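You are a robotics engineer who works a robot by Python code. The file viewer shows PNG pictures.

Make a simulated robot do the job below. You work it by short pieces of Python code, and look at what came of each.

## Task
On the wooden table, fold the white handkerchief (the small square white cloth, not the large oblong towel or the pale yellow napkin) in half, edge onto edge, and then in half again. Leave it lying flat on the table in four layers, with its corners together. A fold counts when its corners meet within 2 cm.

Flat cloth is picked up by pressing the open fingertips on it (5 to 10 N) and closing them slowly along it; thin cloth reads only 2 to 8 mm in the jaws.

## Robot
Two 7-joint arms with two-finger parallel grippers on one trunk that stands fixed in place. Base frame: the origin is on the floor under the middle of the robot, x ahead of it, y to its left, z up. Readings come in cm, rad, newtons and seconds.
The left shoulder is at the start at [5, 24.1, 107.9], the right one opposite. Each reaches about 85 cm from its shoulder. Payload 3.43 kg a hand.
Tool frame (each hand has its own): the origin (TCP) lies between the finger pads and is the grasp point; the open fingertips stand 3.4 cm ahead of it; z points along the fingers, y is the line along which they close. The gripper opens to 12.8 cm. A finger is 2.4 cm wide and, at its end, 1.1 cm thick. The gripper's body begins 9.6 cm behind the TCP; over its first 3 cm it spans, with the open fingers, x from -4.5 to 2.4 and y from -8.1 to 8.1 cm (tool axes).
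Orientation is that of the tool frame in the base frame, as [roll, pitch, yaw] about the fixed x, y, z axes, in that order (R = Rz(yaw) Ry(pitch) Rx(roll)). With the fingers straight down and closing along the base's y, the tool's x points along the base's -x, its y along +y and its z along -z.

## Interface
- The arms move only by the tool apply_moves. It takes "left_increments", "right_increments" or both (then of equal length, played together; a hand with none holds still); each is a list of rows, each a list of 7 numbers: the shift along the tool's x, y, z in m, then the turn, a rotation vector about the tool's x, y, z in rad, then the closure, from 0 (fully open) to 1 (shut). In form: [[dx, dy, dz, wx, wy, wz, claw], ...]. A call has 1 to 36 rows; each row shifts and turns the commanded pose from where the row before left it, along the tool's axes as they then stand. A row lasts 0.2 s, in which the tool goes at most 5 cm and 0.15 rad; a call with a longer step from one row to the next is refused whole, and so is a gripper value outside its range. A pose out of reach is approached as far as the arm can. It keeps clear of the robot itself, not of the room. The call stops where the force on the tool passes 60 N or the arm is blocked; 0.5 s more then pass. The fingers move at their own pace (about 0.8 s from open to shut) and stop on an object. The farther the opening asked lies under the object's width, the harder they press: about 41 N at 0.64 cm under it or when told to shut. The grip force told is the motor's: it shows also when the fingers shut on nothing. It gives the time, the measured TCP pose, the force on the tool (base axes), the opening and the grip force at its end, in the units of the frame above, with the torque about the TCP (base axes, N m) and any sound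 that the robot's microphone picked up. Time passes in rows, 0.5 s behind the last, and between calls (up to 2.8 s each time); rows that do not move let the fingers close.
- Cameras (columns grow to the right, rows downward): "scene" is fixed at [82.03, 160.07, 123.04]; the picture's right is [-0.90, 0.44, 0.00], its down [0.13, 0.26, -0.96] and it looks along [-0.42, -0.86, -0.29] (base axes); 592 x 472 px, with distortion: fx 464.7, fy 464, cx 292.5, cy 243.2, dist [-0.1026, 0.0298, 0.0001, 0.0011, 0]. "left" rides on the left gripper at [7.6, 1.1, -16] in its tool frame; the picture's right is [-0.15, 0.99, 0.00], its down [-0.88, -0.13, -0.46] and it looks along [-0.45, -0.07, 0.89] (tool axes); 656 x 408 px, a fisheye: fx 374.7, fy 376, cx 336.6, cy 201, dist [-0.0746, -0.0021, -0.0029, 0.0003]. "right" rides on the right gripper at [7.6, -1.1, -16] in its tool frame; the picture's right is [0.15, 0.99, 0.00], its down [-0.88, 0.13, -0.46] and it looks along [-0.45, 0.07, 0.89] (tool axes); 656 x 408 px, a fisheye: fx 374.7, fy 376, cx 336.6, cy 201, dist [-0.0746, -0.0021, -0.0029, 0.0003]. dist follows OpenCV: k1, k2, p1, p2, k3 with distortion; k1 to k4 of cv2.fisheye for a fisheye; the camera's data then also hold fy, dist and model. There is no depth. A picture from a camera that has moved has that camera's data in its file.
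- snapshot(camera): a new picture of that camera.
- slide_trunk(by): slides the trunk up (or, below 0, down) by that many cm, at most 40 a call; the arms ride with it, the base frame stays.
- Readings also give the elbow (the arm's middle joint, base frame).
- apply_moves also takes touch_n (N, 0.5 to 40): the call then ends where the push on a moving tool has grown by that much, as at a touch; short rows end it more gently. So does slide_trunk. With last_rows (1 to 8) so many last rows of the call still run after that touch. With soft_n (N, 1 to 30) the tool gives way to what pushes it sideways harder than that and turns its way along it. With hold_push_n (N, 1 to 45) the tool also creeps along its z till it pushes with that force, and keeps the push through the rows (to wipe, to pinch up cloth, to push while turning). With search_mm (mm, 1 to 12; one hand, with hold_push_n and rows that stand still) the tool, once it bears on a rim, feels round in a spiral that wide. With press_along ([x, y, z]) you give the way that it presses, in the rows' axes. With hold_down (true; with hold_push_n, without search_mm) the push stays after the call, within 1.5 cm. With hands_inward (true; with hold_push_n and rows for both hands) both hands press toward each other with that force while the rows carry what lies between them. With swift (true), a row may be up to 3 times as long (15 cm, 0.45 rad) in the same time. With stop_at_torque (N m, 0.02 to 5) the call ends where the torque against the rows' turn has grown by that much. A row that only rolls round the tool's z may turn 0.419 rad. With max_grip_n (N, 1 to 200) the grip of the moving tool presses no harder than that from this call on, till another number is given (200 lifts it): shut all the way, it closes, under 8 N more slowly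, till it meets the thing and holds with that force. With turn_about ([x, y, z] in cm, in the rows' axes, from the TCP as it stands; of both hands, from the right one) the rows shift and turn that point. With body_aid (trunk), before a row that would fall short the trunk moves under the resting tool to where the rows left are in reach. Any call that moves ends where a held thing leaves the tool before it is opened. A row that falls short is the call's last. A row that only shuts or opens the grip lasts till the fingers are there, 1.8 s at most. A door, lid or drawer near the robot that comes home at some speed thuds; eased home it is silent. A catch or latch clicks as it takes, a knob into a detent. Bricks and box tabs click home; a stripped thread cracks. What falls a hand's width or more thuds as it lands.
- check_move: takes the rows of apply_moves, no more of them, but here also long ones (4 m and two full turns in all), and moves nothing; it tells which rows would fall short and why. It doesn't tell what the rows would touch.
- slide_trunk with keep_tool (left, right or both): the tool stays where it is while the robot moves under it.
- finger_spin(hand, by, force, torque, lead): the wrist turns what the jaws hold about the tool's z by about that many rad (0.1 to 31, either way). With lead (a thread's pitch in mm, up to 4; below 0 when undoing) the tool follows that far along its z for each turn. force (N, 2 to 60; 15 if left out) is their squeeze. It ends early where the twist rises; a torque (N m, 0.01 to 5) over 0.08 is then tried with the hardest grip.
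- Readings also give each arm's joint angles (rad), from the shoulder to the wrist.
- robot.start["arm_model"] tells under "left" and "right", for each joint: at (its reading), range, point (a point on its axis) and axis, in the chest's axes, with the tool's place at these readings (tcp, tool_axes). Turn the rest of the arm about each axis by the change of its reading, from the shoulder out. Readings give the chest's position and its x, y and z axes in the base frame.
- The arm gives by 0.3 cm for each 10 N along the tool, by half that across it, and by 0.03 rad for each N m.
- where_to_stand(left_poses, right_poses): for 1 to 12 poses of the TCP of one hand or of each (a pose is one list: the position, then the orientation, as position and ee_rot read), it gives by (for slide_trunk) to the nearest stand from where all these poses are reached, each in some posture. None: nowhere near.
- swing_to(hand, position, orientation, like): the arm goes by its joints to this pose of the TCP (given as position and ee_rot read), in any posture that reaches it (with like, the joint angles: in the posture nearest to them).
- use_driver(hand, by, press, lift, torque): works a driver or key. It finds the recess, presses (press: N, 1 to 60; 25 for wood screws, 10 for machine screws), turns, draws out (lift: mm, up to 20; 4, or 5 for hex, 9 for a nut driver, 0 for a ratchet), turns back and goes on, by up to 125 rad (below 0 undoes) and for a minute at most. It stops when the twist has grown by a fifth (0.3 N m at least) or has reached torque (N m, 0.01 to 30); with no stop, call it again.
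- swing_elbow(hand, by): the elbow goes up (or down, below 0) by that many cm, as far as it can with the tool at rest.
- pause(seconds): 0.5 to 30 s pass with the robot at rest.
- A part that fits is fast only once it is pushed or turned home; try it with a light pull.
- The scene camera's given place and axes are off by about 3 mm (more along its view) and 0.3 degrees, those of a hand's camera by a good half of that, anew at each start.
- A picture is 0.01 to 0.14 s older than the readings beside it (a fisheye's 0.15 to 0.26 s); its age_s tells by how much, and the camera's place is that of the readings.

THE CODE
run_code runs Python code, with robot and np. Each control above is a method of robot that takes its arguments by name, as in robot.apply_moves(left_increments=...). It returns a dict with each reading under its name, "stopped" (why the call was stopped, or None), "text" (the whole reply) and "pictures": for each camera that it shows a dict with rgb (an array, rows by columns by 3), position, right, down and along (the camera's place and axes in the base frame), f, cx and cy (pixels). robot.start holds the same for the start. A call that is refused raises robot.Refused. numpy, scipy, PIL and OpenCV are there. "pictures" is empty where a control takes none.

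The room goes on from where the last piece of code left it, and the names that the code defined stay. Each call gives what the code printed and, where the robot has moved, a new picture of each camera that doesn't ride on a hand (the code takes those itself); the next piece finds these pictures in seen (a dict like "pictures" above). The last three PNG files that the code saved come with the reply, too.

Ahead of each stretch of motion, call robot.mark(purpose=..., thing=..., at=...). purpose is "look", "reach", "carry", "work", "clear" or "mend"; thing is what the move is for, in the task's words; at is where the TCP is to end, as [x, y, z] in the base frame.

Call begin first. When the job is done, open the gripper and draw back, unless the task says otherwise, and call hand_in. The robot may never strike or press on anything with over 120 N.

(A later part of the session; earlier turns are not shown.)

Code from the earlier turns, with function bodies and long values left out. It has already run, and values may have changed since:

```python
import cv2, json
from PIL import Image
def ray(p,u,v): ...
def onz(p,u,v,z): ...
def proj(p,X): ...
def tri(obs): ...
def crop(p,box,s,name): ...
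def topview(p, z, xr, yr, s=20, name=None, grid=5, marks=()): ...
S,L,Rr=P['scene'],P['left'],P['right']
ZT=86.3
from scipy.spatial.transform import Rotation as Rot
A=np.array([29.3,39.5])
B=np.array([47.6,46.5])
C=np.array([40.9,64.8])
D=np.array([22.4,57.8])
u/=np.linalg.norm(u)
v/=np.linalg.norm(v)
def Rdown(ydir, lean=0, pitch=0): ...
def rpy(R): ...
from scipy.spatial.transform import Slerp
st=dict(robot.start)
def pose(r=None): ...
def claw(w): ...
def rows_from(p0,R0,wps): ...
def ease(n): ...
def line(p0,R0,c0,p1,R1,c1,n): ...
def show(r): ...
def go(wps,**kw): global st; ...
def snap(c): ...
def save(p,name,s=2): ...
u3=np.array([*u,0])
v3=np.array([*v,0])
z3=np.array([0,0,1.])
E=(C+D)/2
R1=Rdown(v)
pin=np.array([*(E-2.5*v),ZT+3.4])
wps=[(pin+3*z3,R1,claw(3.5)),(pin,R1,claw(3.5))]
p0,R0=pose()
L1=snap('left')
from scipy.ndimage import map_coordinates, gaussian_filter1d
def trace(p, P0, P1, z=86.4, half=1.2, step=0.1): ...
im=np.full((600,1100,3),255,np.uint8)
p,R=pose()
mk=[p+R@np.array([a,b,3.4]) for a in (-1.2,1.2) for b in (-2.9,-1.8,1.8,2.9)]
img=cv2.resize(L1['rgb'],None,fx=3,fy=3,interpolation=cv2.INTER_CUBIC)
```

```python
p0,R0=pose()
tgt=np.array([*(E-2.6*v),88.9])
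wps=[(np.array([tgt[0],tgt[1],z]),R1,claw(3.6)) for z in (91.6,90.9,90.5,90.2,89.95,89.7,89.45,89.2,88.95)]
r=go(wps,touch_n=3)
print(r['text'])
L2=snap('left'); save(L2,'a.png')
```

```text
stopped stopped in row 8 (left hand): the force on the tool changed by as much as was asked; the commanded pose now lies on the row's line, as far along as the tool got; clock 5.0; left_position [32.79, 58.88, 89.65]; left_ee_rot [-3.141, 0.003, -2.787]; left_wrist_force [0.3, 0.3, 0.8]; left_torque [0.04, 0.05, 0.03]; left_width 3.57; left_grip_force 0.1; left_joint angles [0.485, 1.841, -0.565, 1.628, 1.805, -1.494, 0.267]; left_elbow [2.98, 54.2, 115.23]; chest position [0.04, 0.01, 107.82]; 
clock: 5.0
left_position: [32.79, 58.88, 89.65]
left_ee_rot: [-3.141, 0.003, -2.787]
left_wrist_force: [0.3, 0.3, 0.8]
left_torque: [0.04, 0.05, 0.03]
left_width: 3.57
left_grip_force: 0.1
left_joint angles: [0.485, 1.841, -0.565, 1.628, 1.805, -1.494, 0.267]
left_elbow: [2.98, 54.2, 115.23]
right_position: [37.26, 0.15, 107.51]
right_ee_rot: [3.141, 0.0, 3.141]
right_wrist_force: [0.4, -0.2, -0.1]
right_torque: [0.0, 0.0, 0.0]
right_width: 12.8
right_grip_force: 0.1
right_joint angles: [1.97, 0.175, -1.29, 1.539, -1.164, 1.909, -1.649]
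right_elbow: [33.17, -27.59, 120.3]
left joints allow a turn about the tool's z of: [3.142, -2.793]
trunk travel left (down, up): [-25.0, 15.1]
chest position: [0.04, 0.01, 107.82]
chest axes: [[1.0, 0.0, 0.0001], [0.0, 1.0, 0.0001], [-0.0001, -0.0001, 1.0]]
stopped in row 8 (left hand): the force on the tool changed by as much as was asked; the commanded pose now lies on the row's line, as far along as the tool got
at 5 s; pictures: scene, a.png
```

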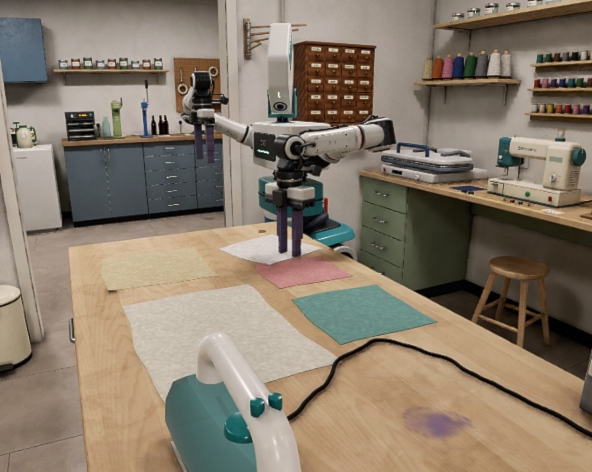

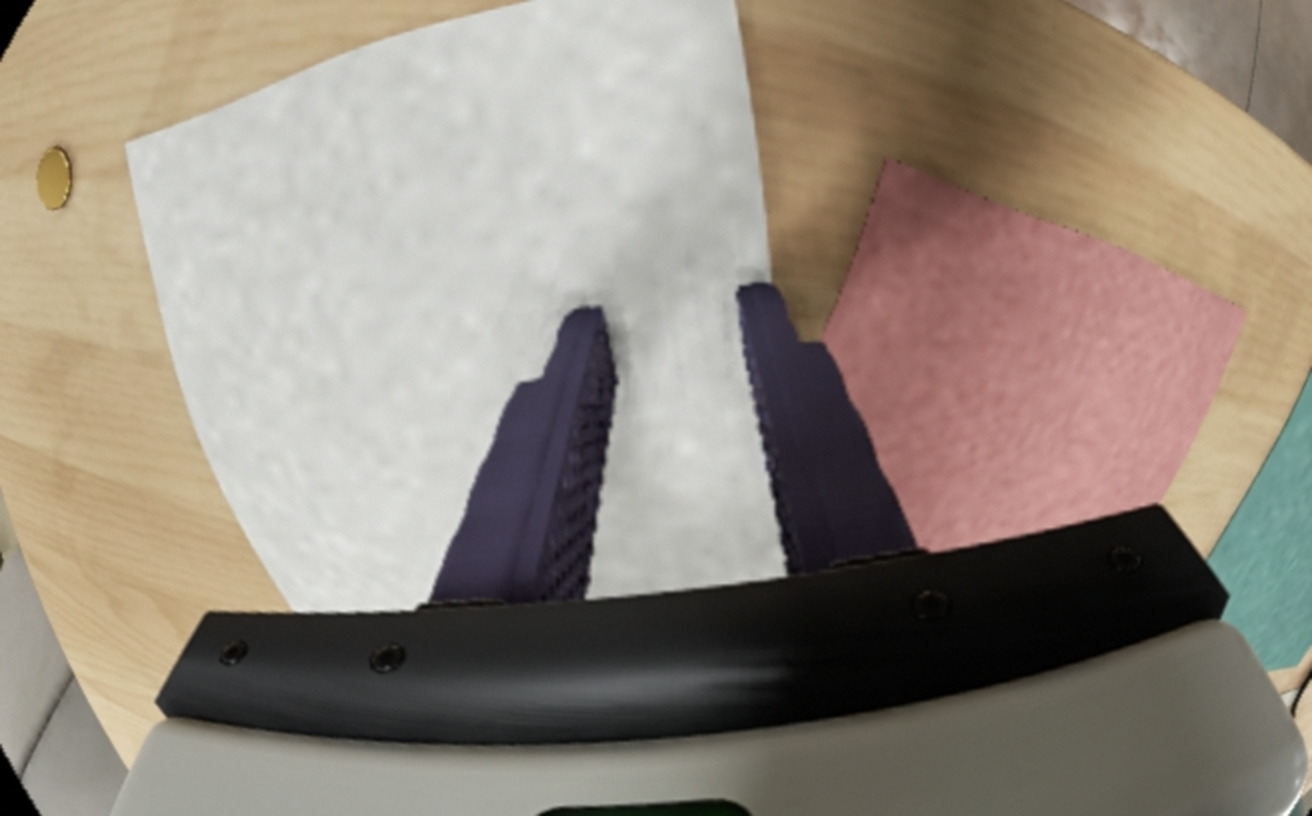

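```python
robot.mark(purpose='work',thing='white handkerchief',at=[32.8,58.9,89.5])
rows=[[0,0,0,0,0,0,claw(3.6)]]*4+[[0,0,0,0,0,0,claw(w)] for w in np.linspace(3.2,0,9)]+[[0,0,0,0,0,0,1.0]]*2
r=robot.apply_moves(left_increments=rows,hold_push_n=7); st=r; show(r)
L3=snap('left'); save(L3,'a.png'); S3=snap('scene'); crop(S3,(200,200,370,300),7,'b.png')
```

```text
stopped None; clock 10.6; left_position [32.78, 58.9, 89.6]; left_ee_rot [-3.141, 0.001, -2.785]; left_wrist_force [-0.5, -0.6, 4.9]; left_torque [-0.01, 0.0, 0.02]; left_width 0.0; left_grip_force 31.9; left_joint angles [0.485, 1.838, -0.565, 1.623, 1.805, -1.496, 0.265]; left_elbow [3.23, 54.32, 114.98]; chest position [0.01, -0.02, 107.82];
at 11 s; pictures: scene, a.png, b.png
```

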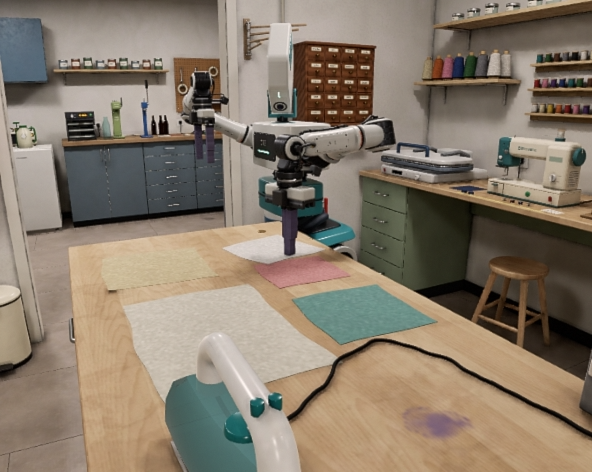

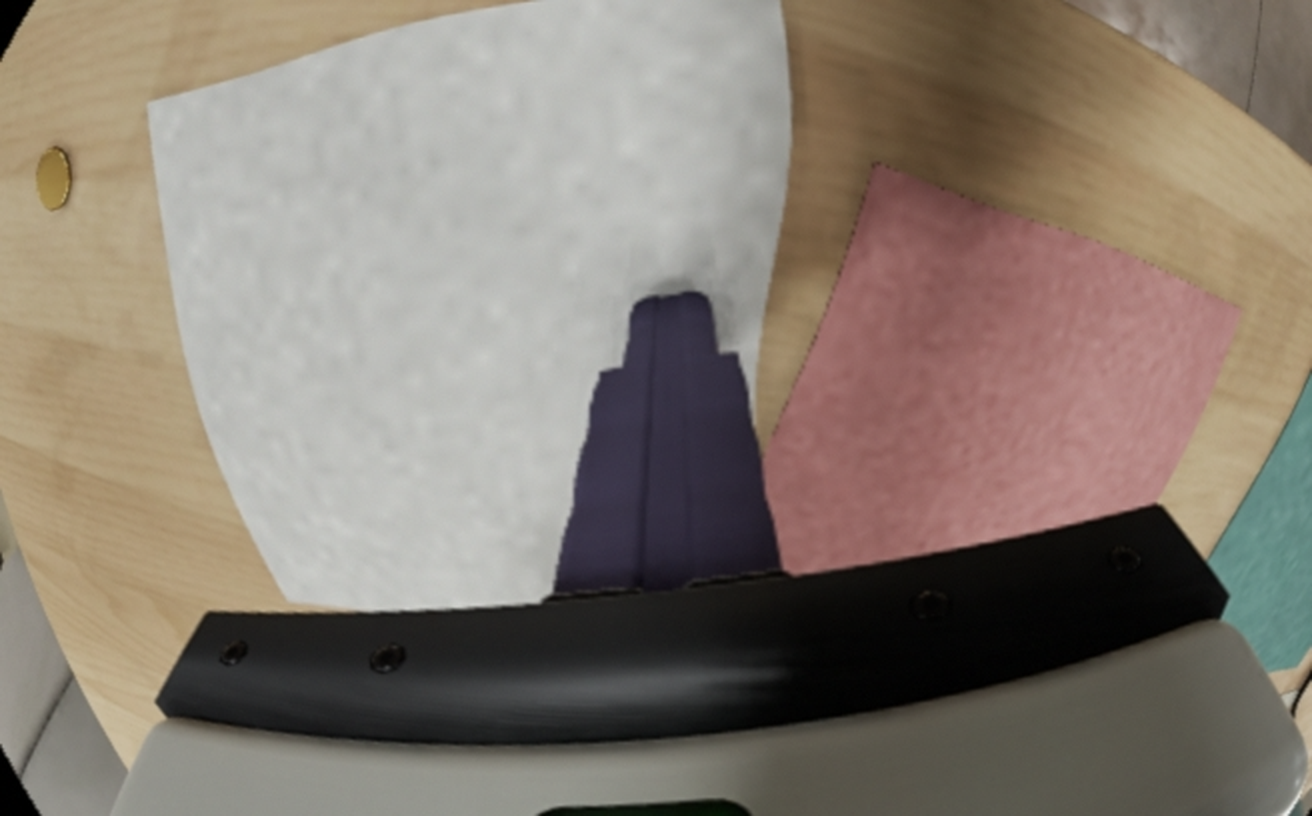

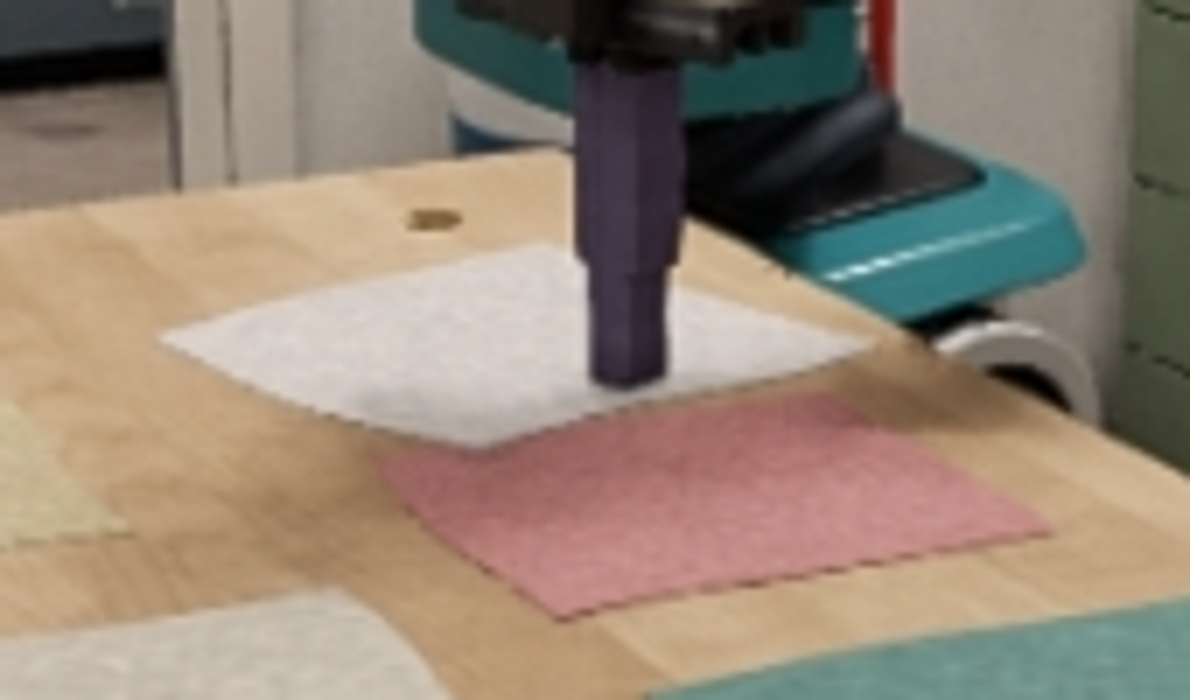

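```python
crop(L3,(270,90,430,230),7,'a.png'); topview(L3,86.3,(18,52),(38,72),s=30,name='b.png')
print(r['text'])
Rr3=snap('right'); crop(Rr3,(556,60,656,280),5,'c.png')
```

```text
clock: 10.6
left_position: [32.78, 58.9, 89.6]
left_ee_rot: [-3.141, 0.001, -2.785]
left_wrist_force: [-0.5, -0.6, 4.9]
left_mean force: [-0.1, -0.4, 6.7]
left_torque: [-0.01, 0.0, 0.02]
left_width: 0.0
left_grip_force: 31.9
left_joint angles: [0.485, 1.838, -0.565, 1.623, 1.805, -1.496, 0.265]
left_elbow: [3.23, 54.32, 114.98]
right_position: [37.24, 0.12, 107.52]
right_ee_rot: [3.141, 0.0, 3.141]
right_wrist_force: [-0.3, 0.4, -0.9]
right_mean force: [0.0, -0.01, -0.08]
right_torque: [-0.03, -0.01, 0.0]
right_width: 12.8
right_grip_force: 0.1
right_joint angles: [1.97, 0.175, -1.29, 1.539, -1.164, 1.909, -1.649]
right_elbow: [33.17, -27.59, 120.3]
left joints allow a turn about the tool's z of: [3.142, -2.793]
trunk travel left (down, up): [-25.0, 15.1]
chest position: [0.01, -0.02, 107.82]
chest axes: [[1.0, 0.0, 0.0003], [0.0, 1.0, 0.0006], [-0.0003, -0.0006, 1.0]]
at 11 s; pictures: a.png, b.png, c.png
```

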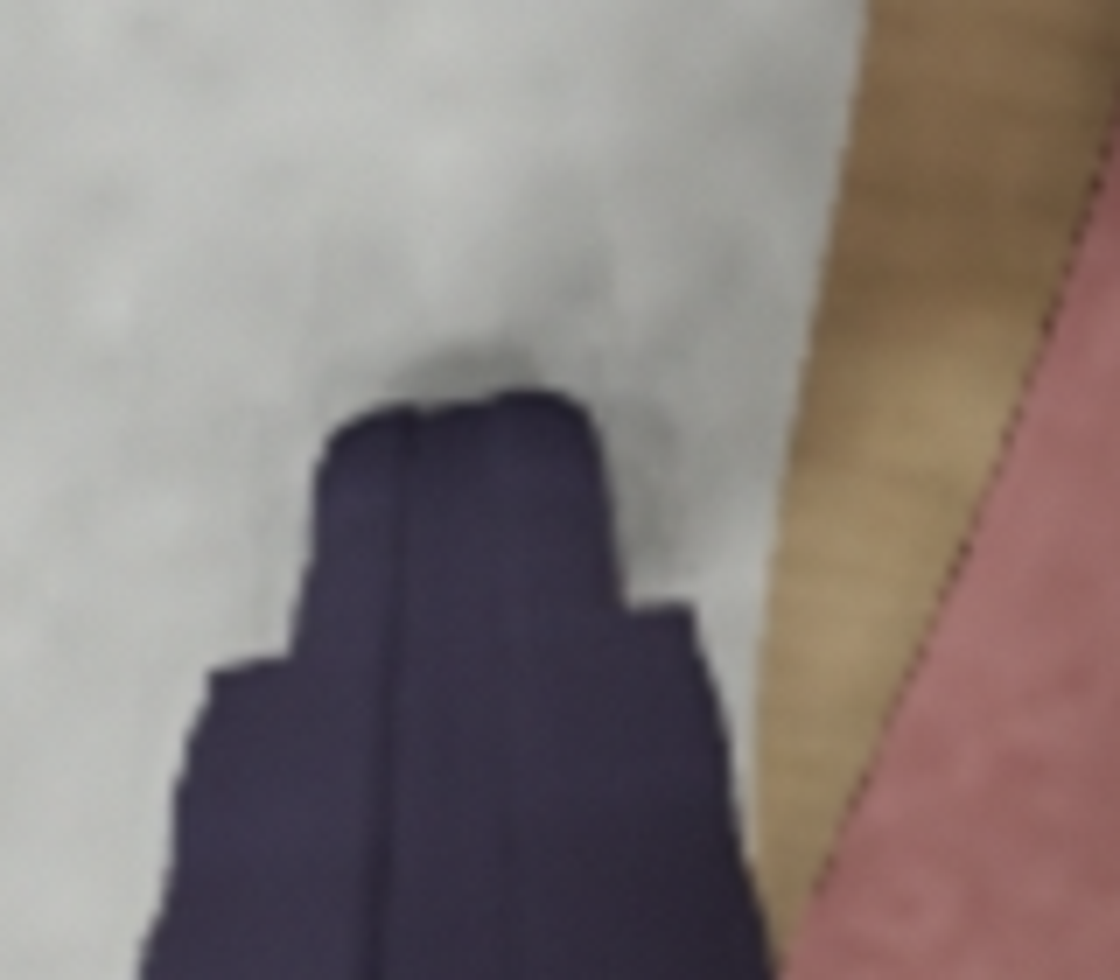

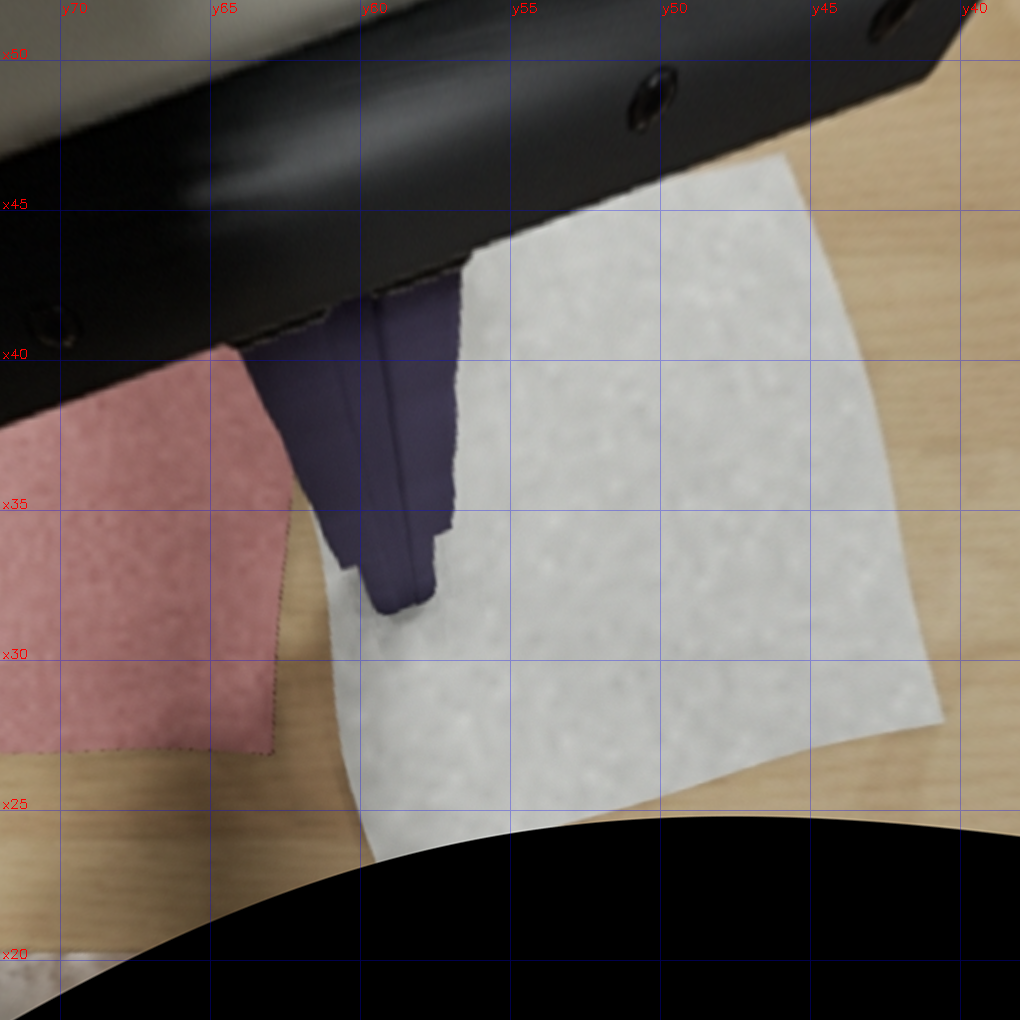

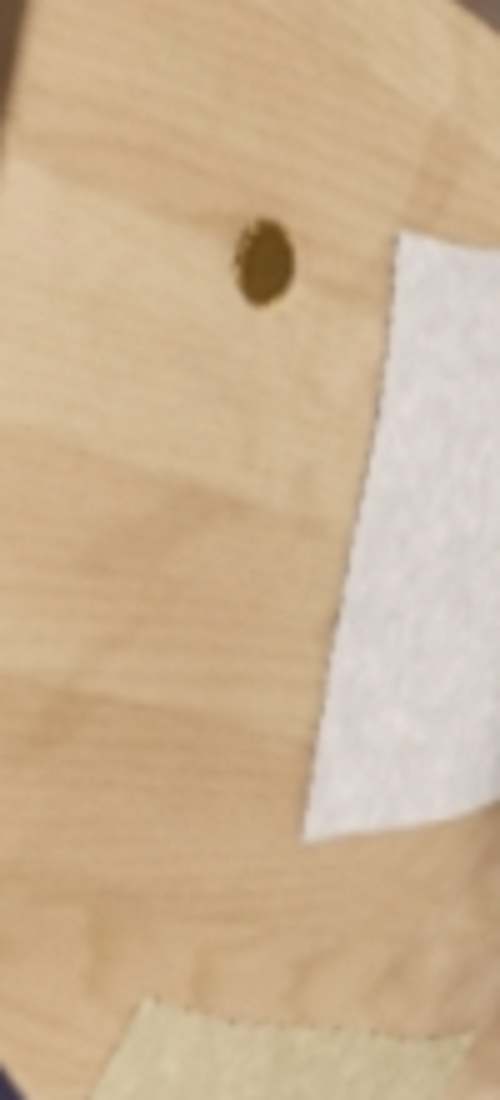

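```python
p0,R0=pose()
robot.mark(purpose='work',thing='white handkerchief',at=[32.9,58.6,91.4])
r=go(line(p0,R0,1,p0+1.8*z3-0.3*v3,R1,1,4))
L4=snap('left'); save(L4,'a.png'); S4=snap('scene'); crop(S4,(200,200,370,300),7,'b.png')
```

```text
stopped None; clock 11.8; left_position [32.86, 58.72, 91.08]; left_ee_rot [-3.141, 0.0, -2.787]; left_wrist_force [-0.6, -0.1, -0.5]; left_torque [0.0, 0.01, 0.01]; left_width 0.0; left_grip_force 32.3; left_joint angles [0.483, 1.836, -0.515, 1.62, 1.805, -1.545, 0.272]; left_elbow [3.23, 54.32, 114.98]; chest position [0.04, 0.02, 107.82];
at 12 s; pictures: scene, a.png, b.png
```

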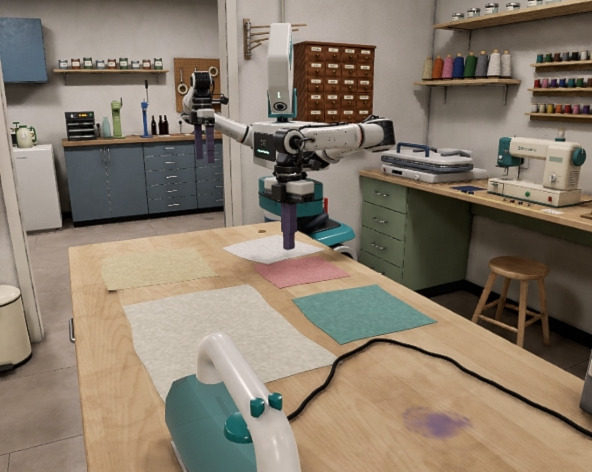

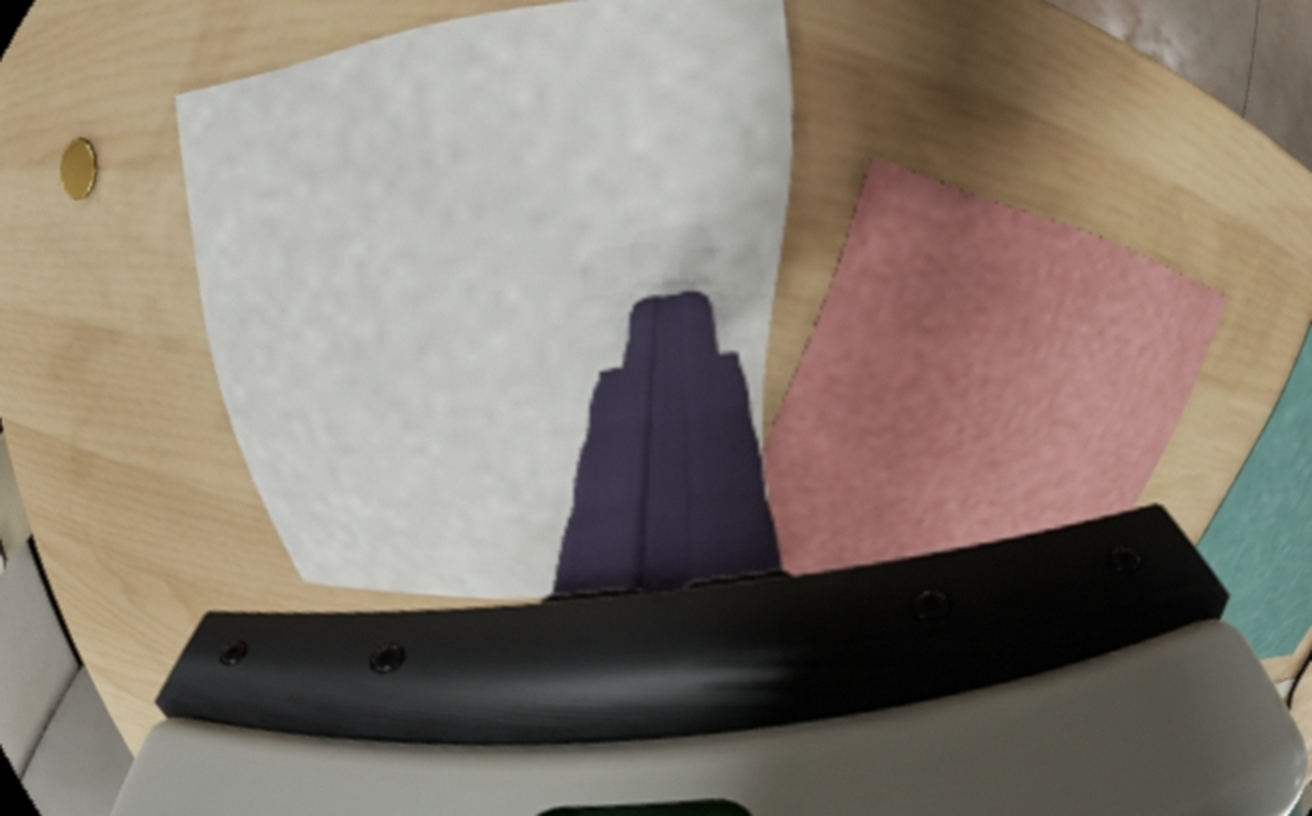

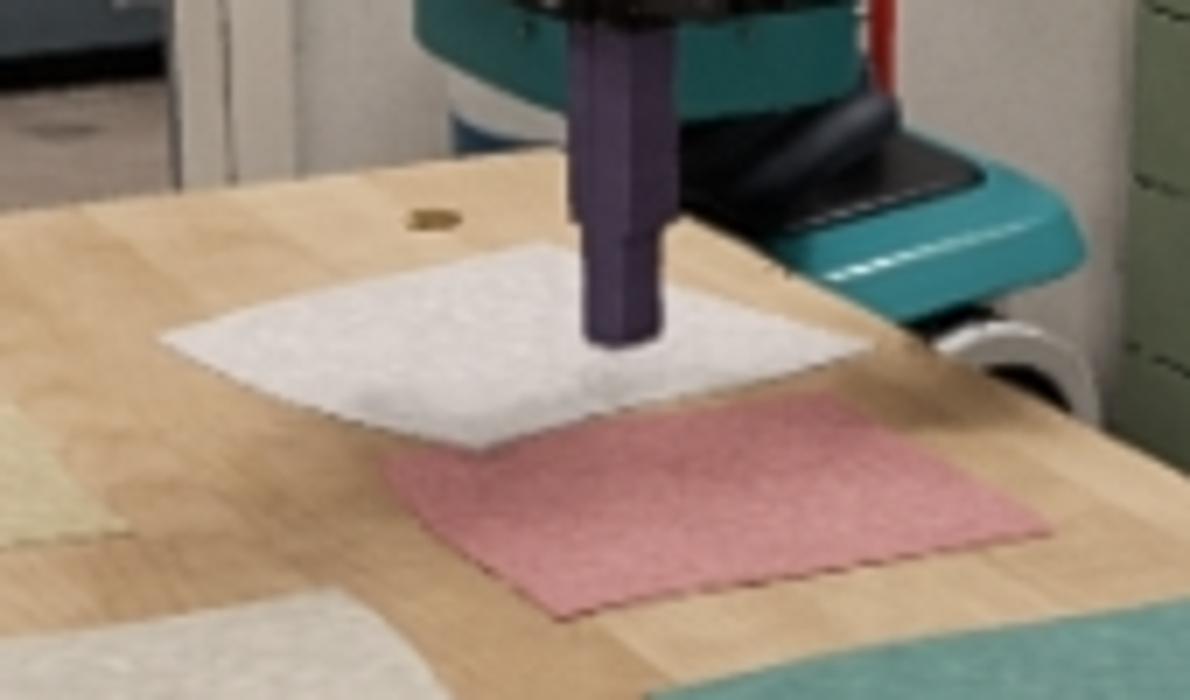

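```python
def avg(c,n=6):
    ps=[snap(c) for _ in range(n)]
    p=dict(ps[0]); p['rgb']=np.clip(np.mean([q['rgb'].astype(float) for q in ps],0)+0.5,0,255).astype(np.uint8); return p
def stretch(im,lo,hi):
    return np.clip((im.astype(float)-lo)/(hi-lo)*255,0,255).astype(np.uint8)
L4=avg('left'); S4=avg('scene')
t=topview(L4,86.3,(18,52),(38,72),s=30,grid=0); Image.fromarray(stretch(t,120,215)).save('a.png')
t0=topview(S,86.3,(18,52),(34,72),s=16,grid=0); t1=topview(S4,86.3,(18,52),(34,72),s=16,grid=0)
Image.fromarray(stretch(np.hstack([t0,t1]),120,235)).save('b.png')
im=np.full((600,1100,3),255,np.uint8)
A1=onz(L4,88,47.5,86.3)[:2];B1=onz(L4,152,290,86.3)[:2]; print(A1,B1)
for i,(P0,P1) in enumerate([(A1,B1),(A1,np.array([21.7,59.])),(np.array([21.7,59.]),C)]):
    t=trace(L4,P0,P1,z=86.3,half=1.5)
    for s,o in t: cv2.circle(im,(int(50+s*50),int(100+200*i-o*100)),2,(0,0,0),-1)
for s in range(21): cv2.line(im,(50+s*50,0),(50+s*50,600),(200,200,255),1)
Image.fromarray(im).save('c.png')
```

```text
[27.99945476 40.85089567] [46.94044256 46.17323942]
at 12 s; pictures: a.png, b.png, c.png
```

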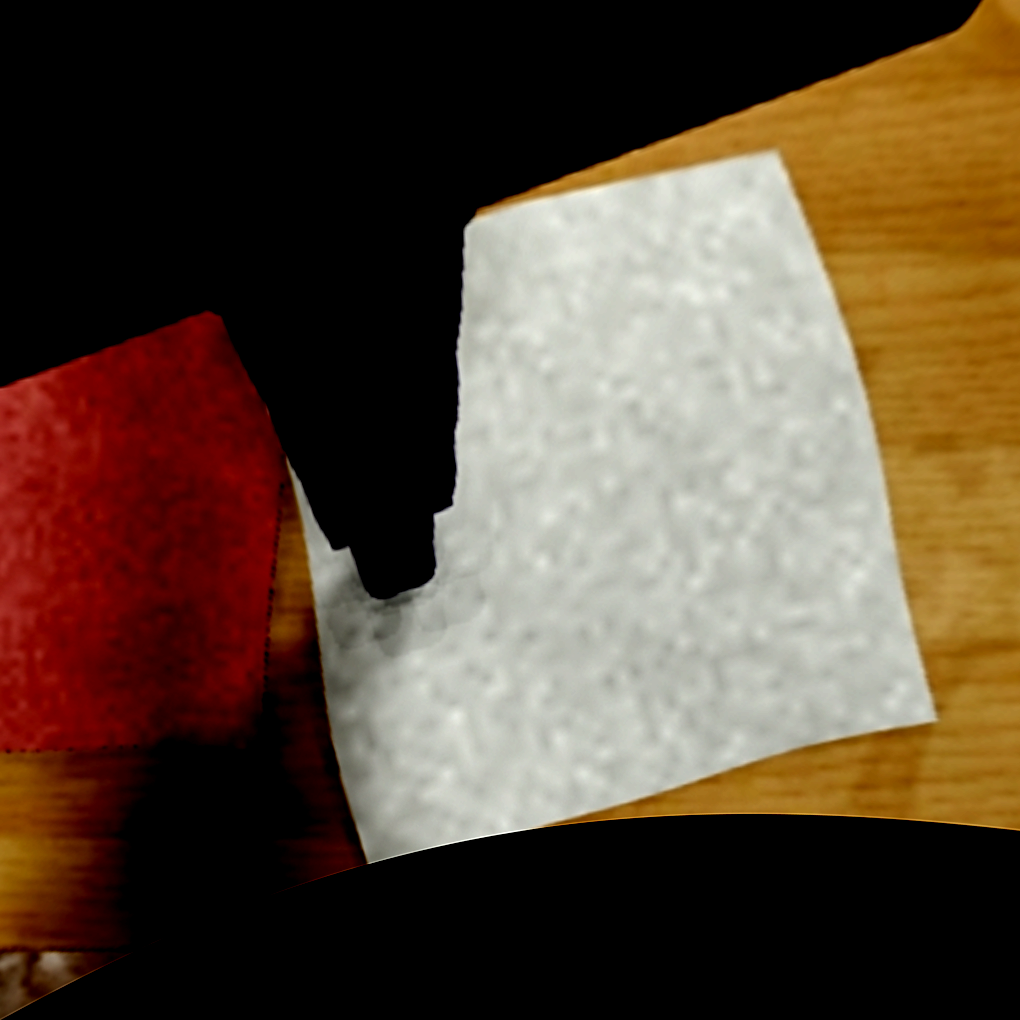

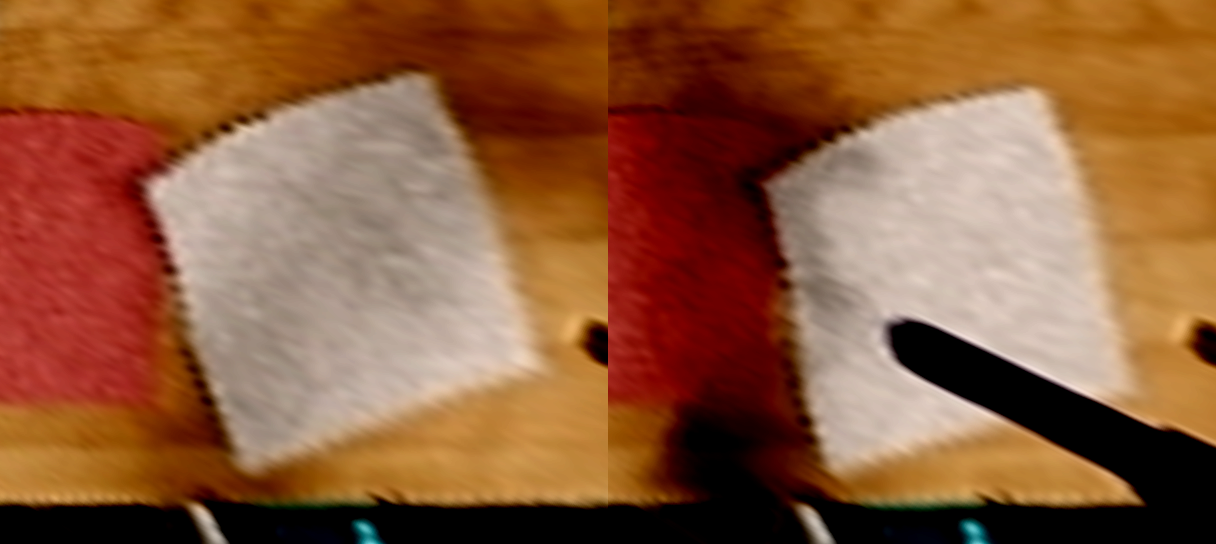

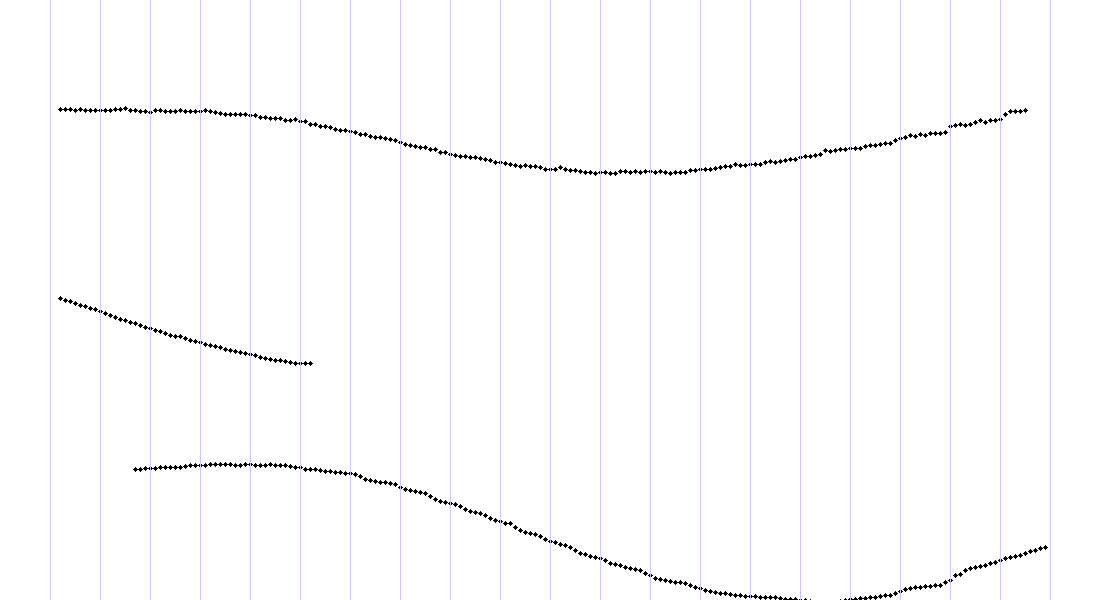

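```python
a=np.radians(15.9); u=np.array([np.cos(a),np.sin(a)]); v=np.array([-u[1],u[0]]); u3=np.array([*u,0]); v3=np.array([*v,0])
R1=Rdown(v); O=np.array([34.6,52.5])
robot.mark(purpose='mend',thing='white handkerchief',at=[34.6,52.5,89.6])
p0,R0=pose()
r=go(line(p0,R0,1,np.array([*O,91.3]),R1,claw(7.6),5))
L5=avg('left',3); save(L5,'a.png'); topview(L5,86.3,(18,52),(38,72),s=30,name='b.png',marks=[O,O+3.8*v,O-3.8*v])
S5=avg('scene',3); crop(S5,(200,200,370,300),7,'c.png')
```

```text
stopped None; clock 13.3; left_position [34.58, 52.37, 91.25]; left_ee_rot [3.141, -0.003, -2.862]; left_wrist_force [-0.3, 0.1, 0.8]; left_torque [0.02, -0.01, 0.0]; left_width 7.57; left_grip_force 0.0; left_joint angles [0.431, 1.737, -0.344, 1.777, 1.738, -1.635, 0.428]; left_elbow [4.73, 54.85, 112.65]; chest position [0.04, 0.02, 107.82];
at 13 s; pictures: scene, a.png, b.png, c.png
```

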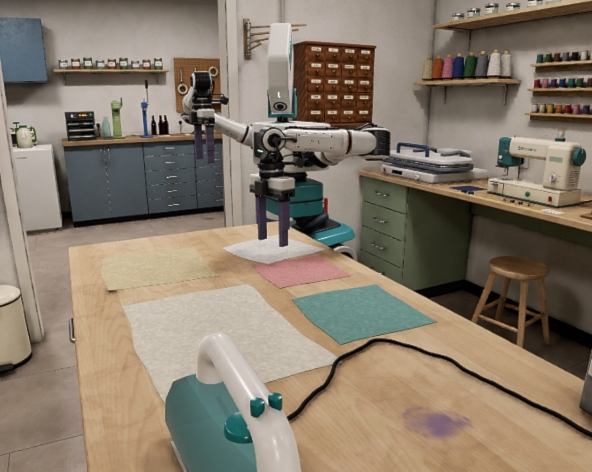

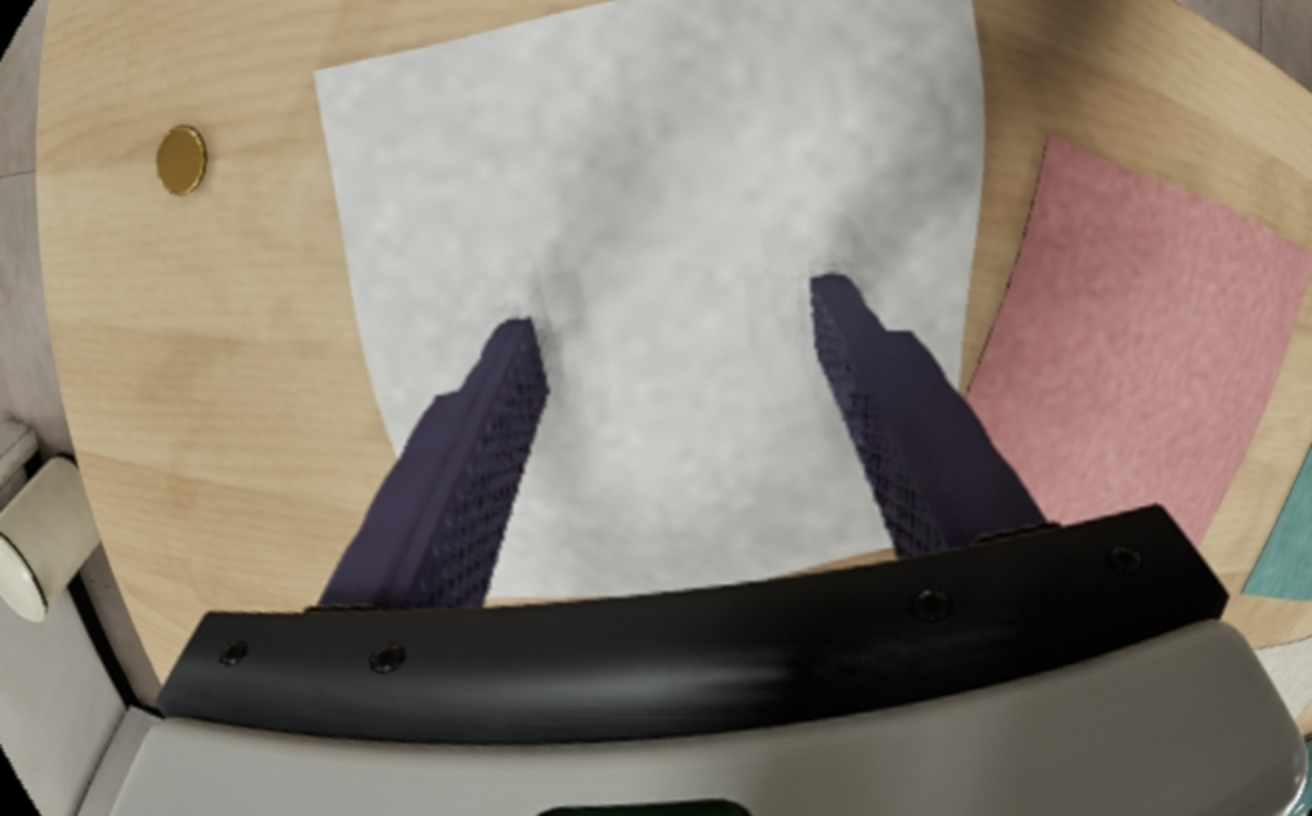

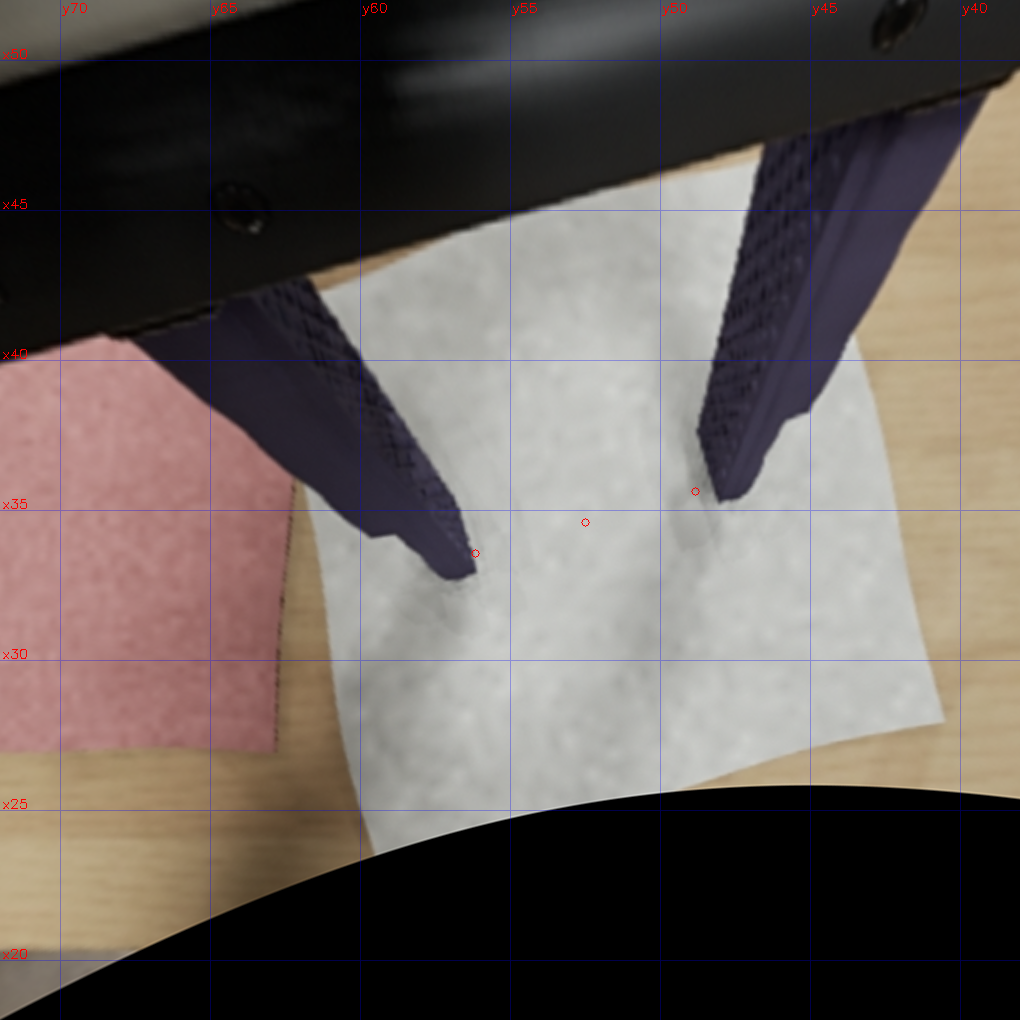

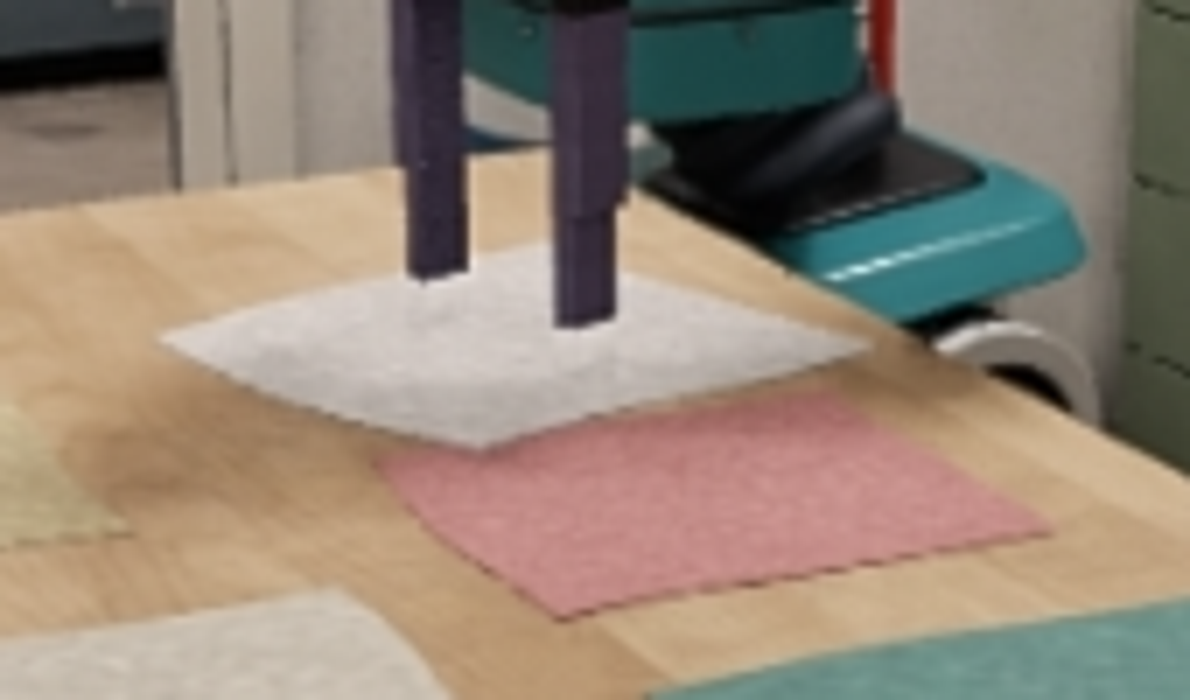

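```python
wps=[(np.array([34.6,52.4,z]),R1,claw(7.6)) for z in (90.7,90.25,89.95,89.7,89.45,89.2)]
r=go(wps,touch_n=3)
robot.mark(purpose='work',thing='white handkerchief',at=[34.6,52.4,89.6])
rows=[[0,0,0,0,0,0,claw(7.6)]]*3+[[0,0,0,0,0,0,claw(w)] for w in np.linspace(7.1,0,15)]+[[0,0,0,0,0,0,1.0]]*1
r=robot.apply_moves(left_increments=rows,hold_push_n=8); st=r; show(r)
L6=avg('left',3); save(L6,'a.png'); S6=avg('scene',3); crop(S6,(200,200,370,300),7,'b.png')
```

```text
stopped stopped in row 6 (left hand): the force on the tool changed by as much as was asked; the commanded pose now lies on the row's line, as far along as the tool got; clock 15.1; left_position [34.67, 52.4, 89.63]; left_ee_rot [-3.141, -0.003, -2.862]; left_wrist_force [-0.4, 0.3, 0.7]; left_torque [-0.03, 0.01, -0.03]; left_width 7.54; left_grip_force 0.1; left_joint angles [0.429, 1.742, -0.396, 1.782, 1.733, -1.581, 0.422]; left_elbow [4.73, 54.85, 112.65]; chest position [0.04, 0.02, 107.82]; 
stopped stopped in row 9 (left hand): the held thing left the tool; the commanded pose is now the measured one; clock 18.4; left_position [34.7, 52.35, 89.62]; left_ee_rot [-3.14, 0.003, -2.862]; left_wrist_force [0.2, 0.0, 1.1]; left_torque [-0.08, 0.0, 0.02]; left_width 4.37; left_grip_force 0.1; left_joint angles [0.435, 1.754, -0.41, 1.789, 1.74, -1.562, 0.421]; left_elbow [4.55, 54.73, 112.94]; chest position [0.03, 0.0, 107.81];
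at 18 s; pictures: scene, a.png, b.png
```

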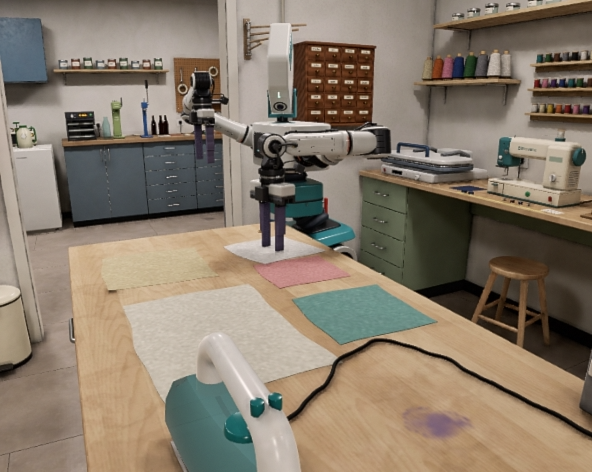

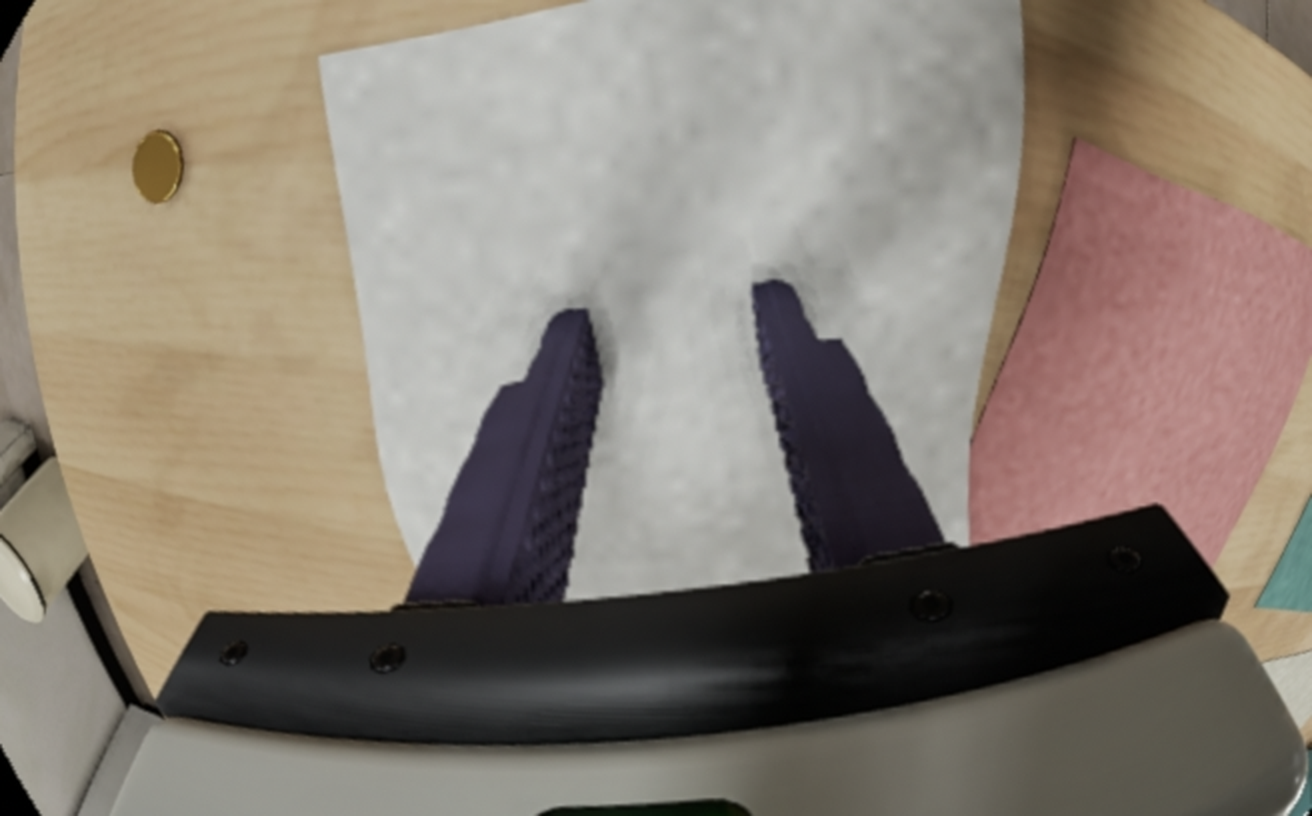

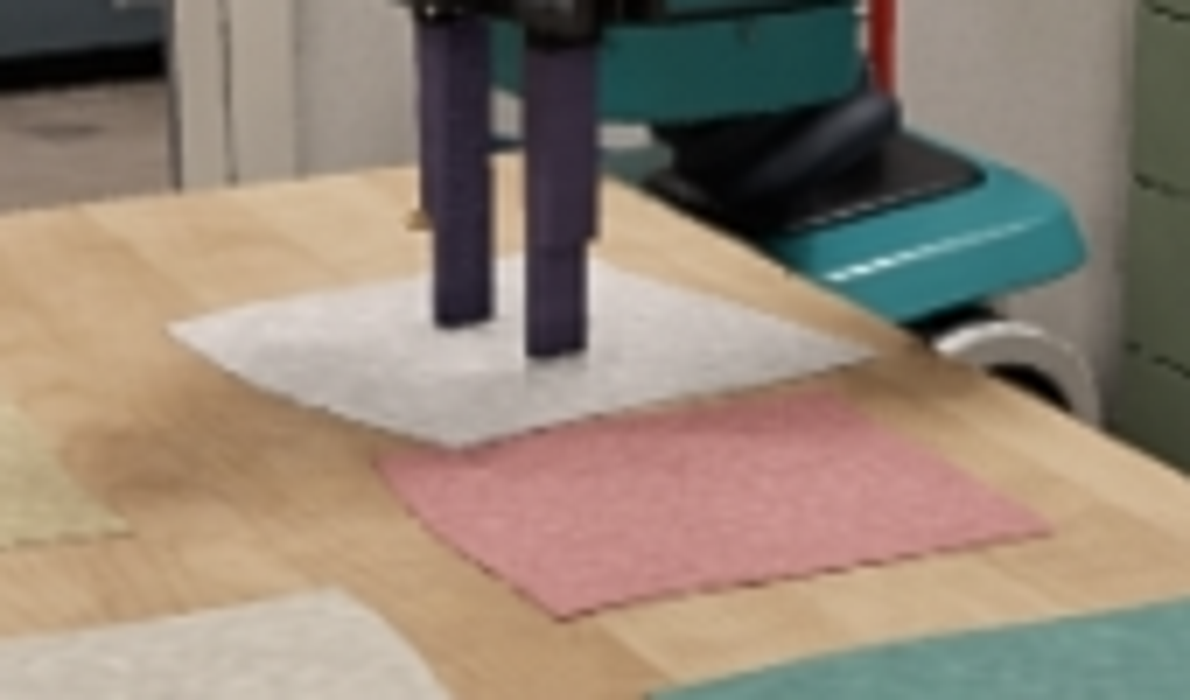

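```python
print(r['text'])
topview(L6,86.3,(18,52),(38,72),s=30,name='a.png')
ts=[topview(q,86.3,(18,52),(34,72),s=12,grid=0) for q in (S,S5,S6)]
Image.fromarray(stretch(np.hstack(ts),90,235)).save('b.png')
R6=avg('right',3); topview(R6,86.3,(18,52),(30,56),s=20,name='c.png')
```

```text
clock: 18.4
left_position: [34.7, 52.35, 89.62]
left_ee_rot: [-3.14, 0.003, -2.862]
left_wrist_force: [0.2, 0.0, 1.1]
left_mean force: [-0.33, 0.0, 7.32]
left_torque: [-0.08, 0.0, 0.02]
left_width: 4.37
left_grip_force: 0.1
left_joint angles: [0.435, 1.754, -0.41, 1.789, 1.74, -1.562, 0.421]
left_elbow: [4.55, 54.73, 112.94]
right_position: [37.26, 0.14, 107.52]
right_ee_rot: [3.141, 0.0, 3.141]
right_wrist_force: [-0.1, -0.6, 0.7]
right_mean force: [0.0, -0.12, 0.11]
right_torque: [0.01, -0.01, 0.01]
right_width: 12.8
right_grip_force: 0.0
right_joint angles: [1.972, 0.175, -1.29, 1.538, -1.162, 1.909, -1.649]
right_elbow: [33.17, -27.59, 120.3]
left joints allow a turn about the tool's z of: [3.316, -2.618]
trunk travel left (down, up): [-25.0, 15.1]
chest position: [0.03, 0.0, 107.81]
chest axes: [[1.0, 0.0, 0.0002], [0.0, 1.0, 0.0002], [-0.0002, -0.0002, 1.0]]
stopped in row 9 (left hand): the held thing left the tool; the commanded pose is now the measured one
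at 18 s; pictures: a.png, b.png, c.png
```

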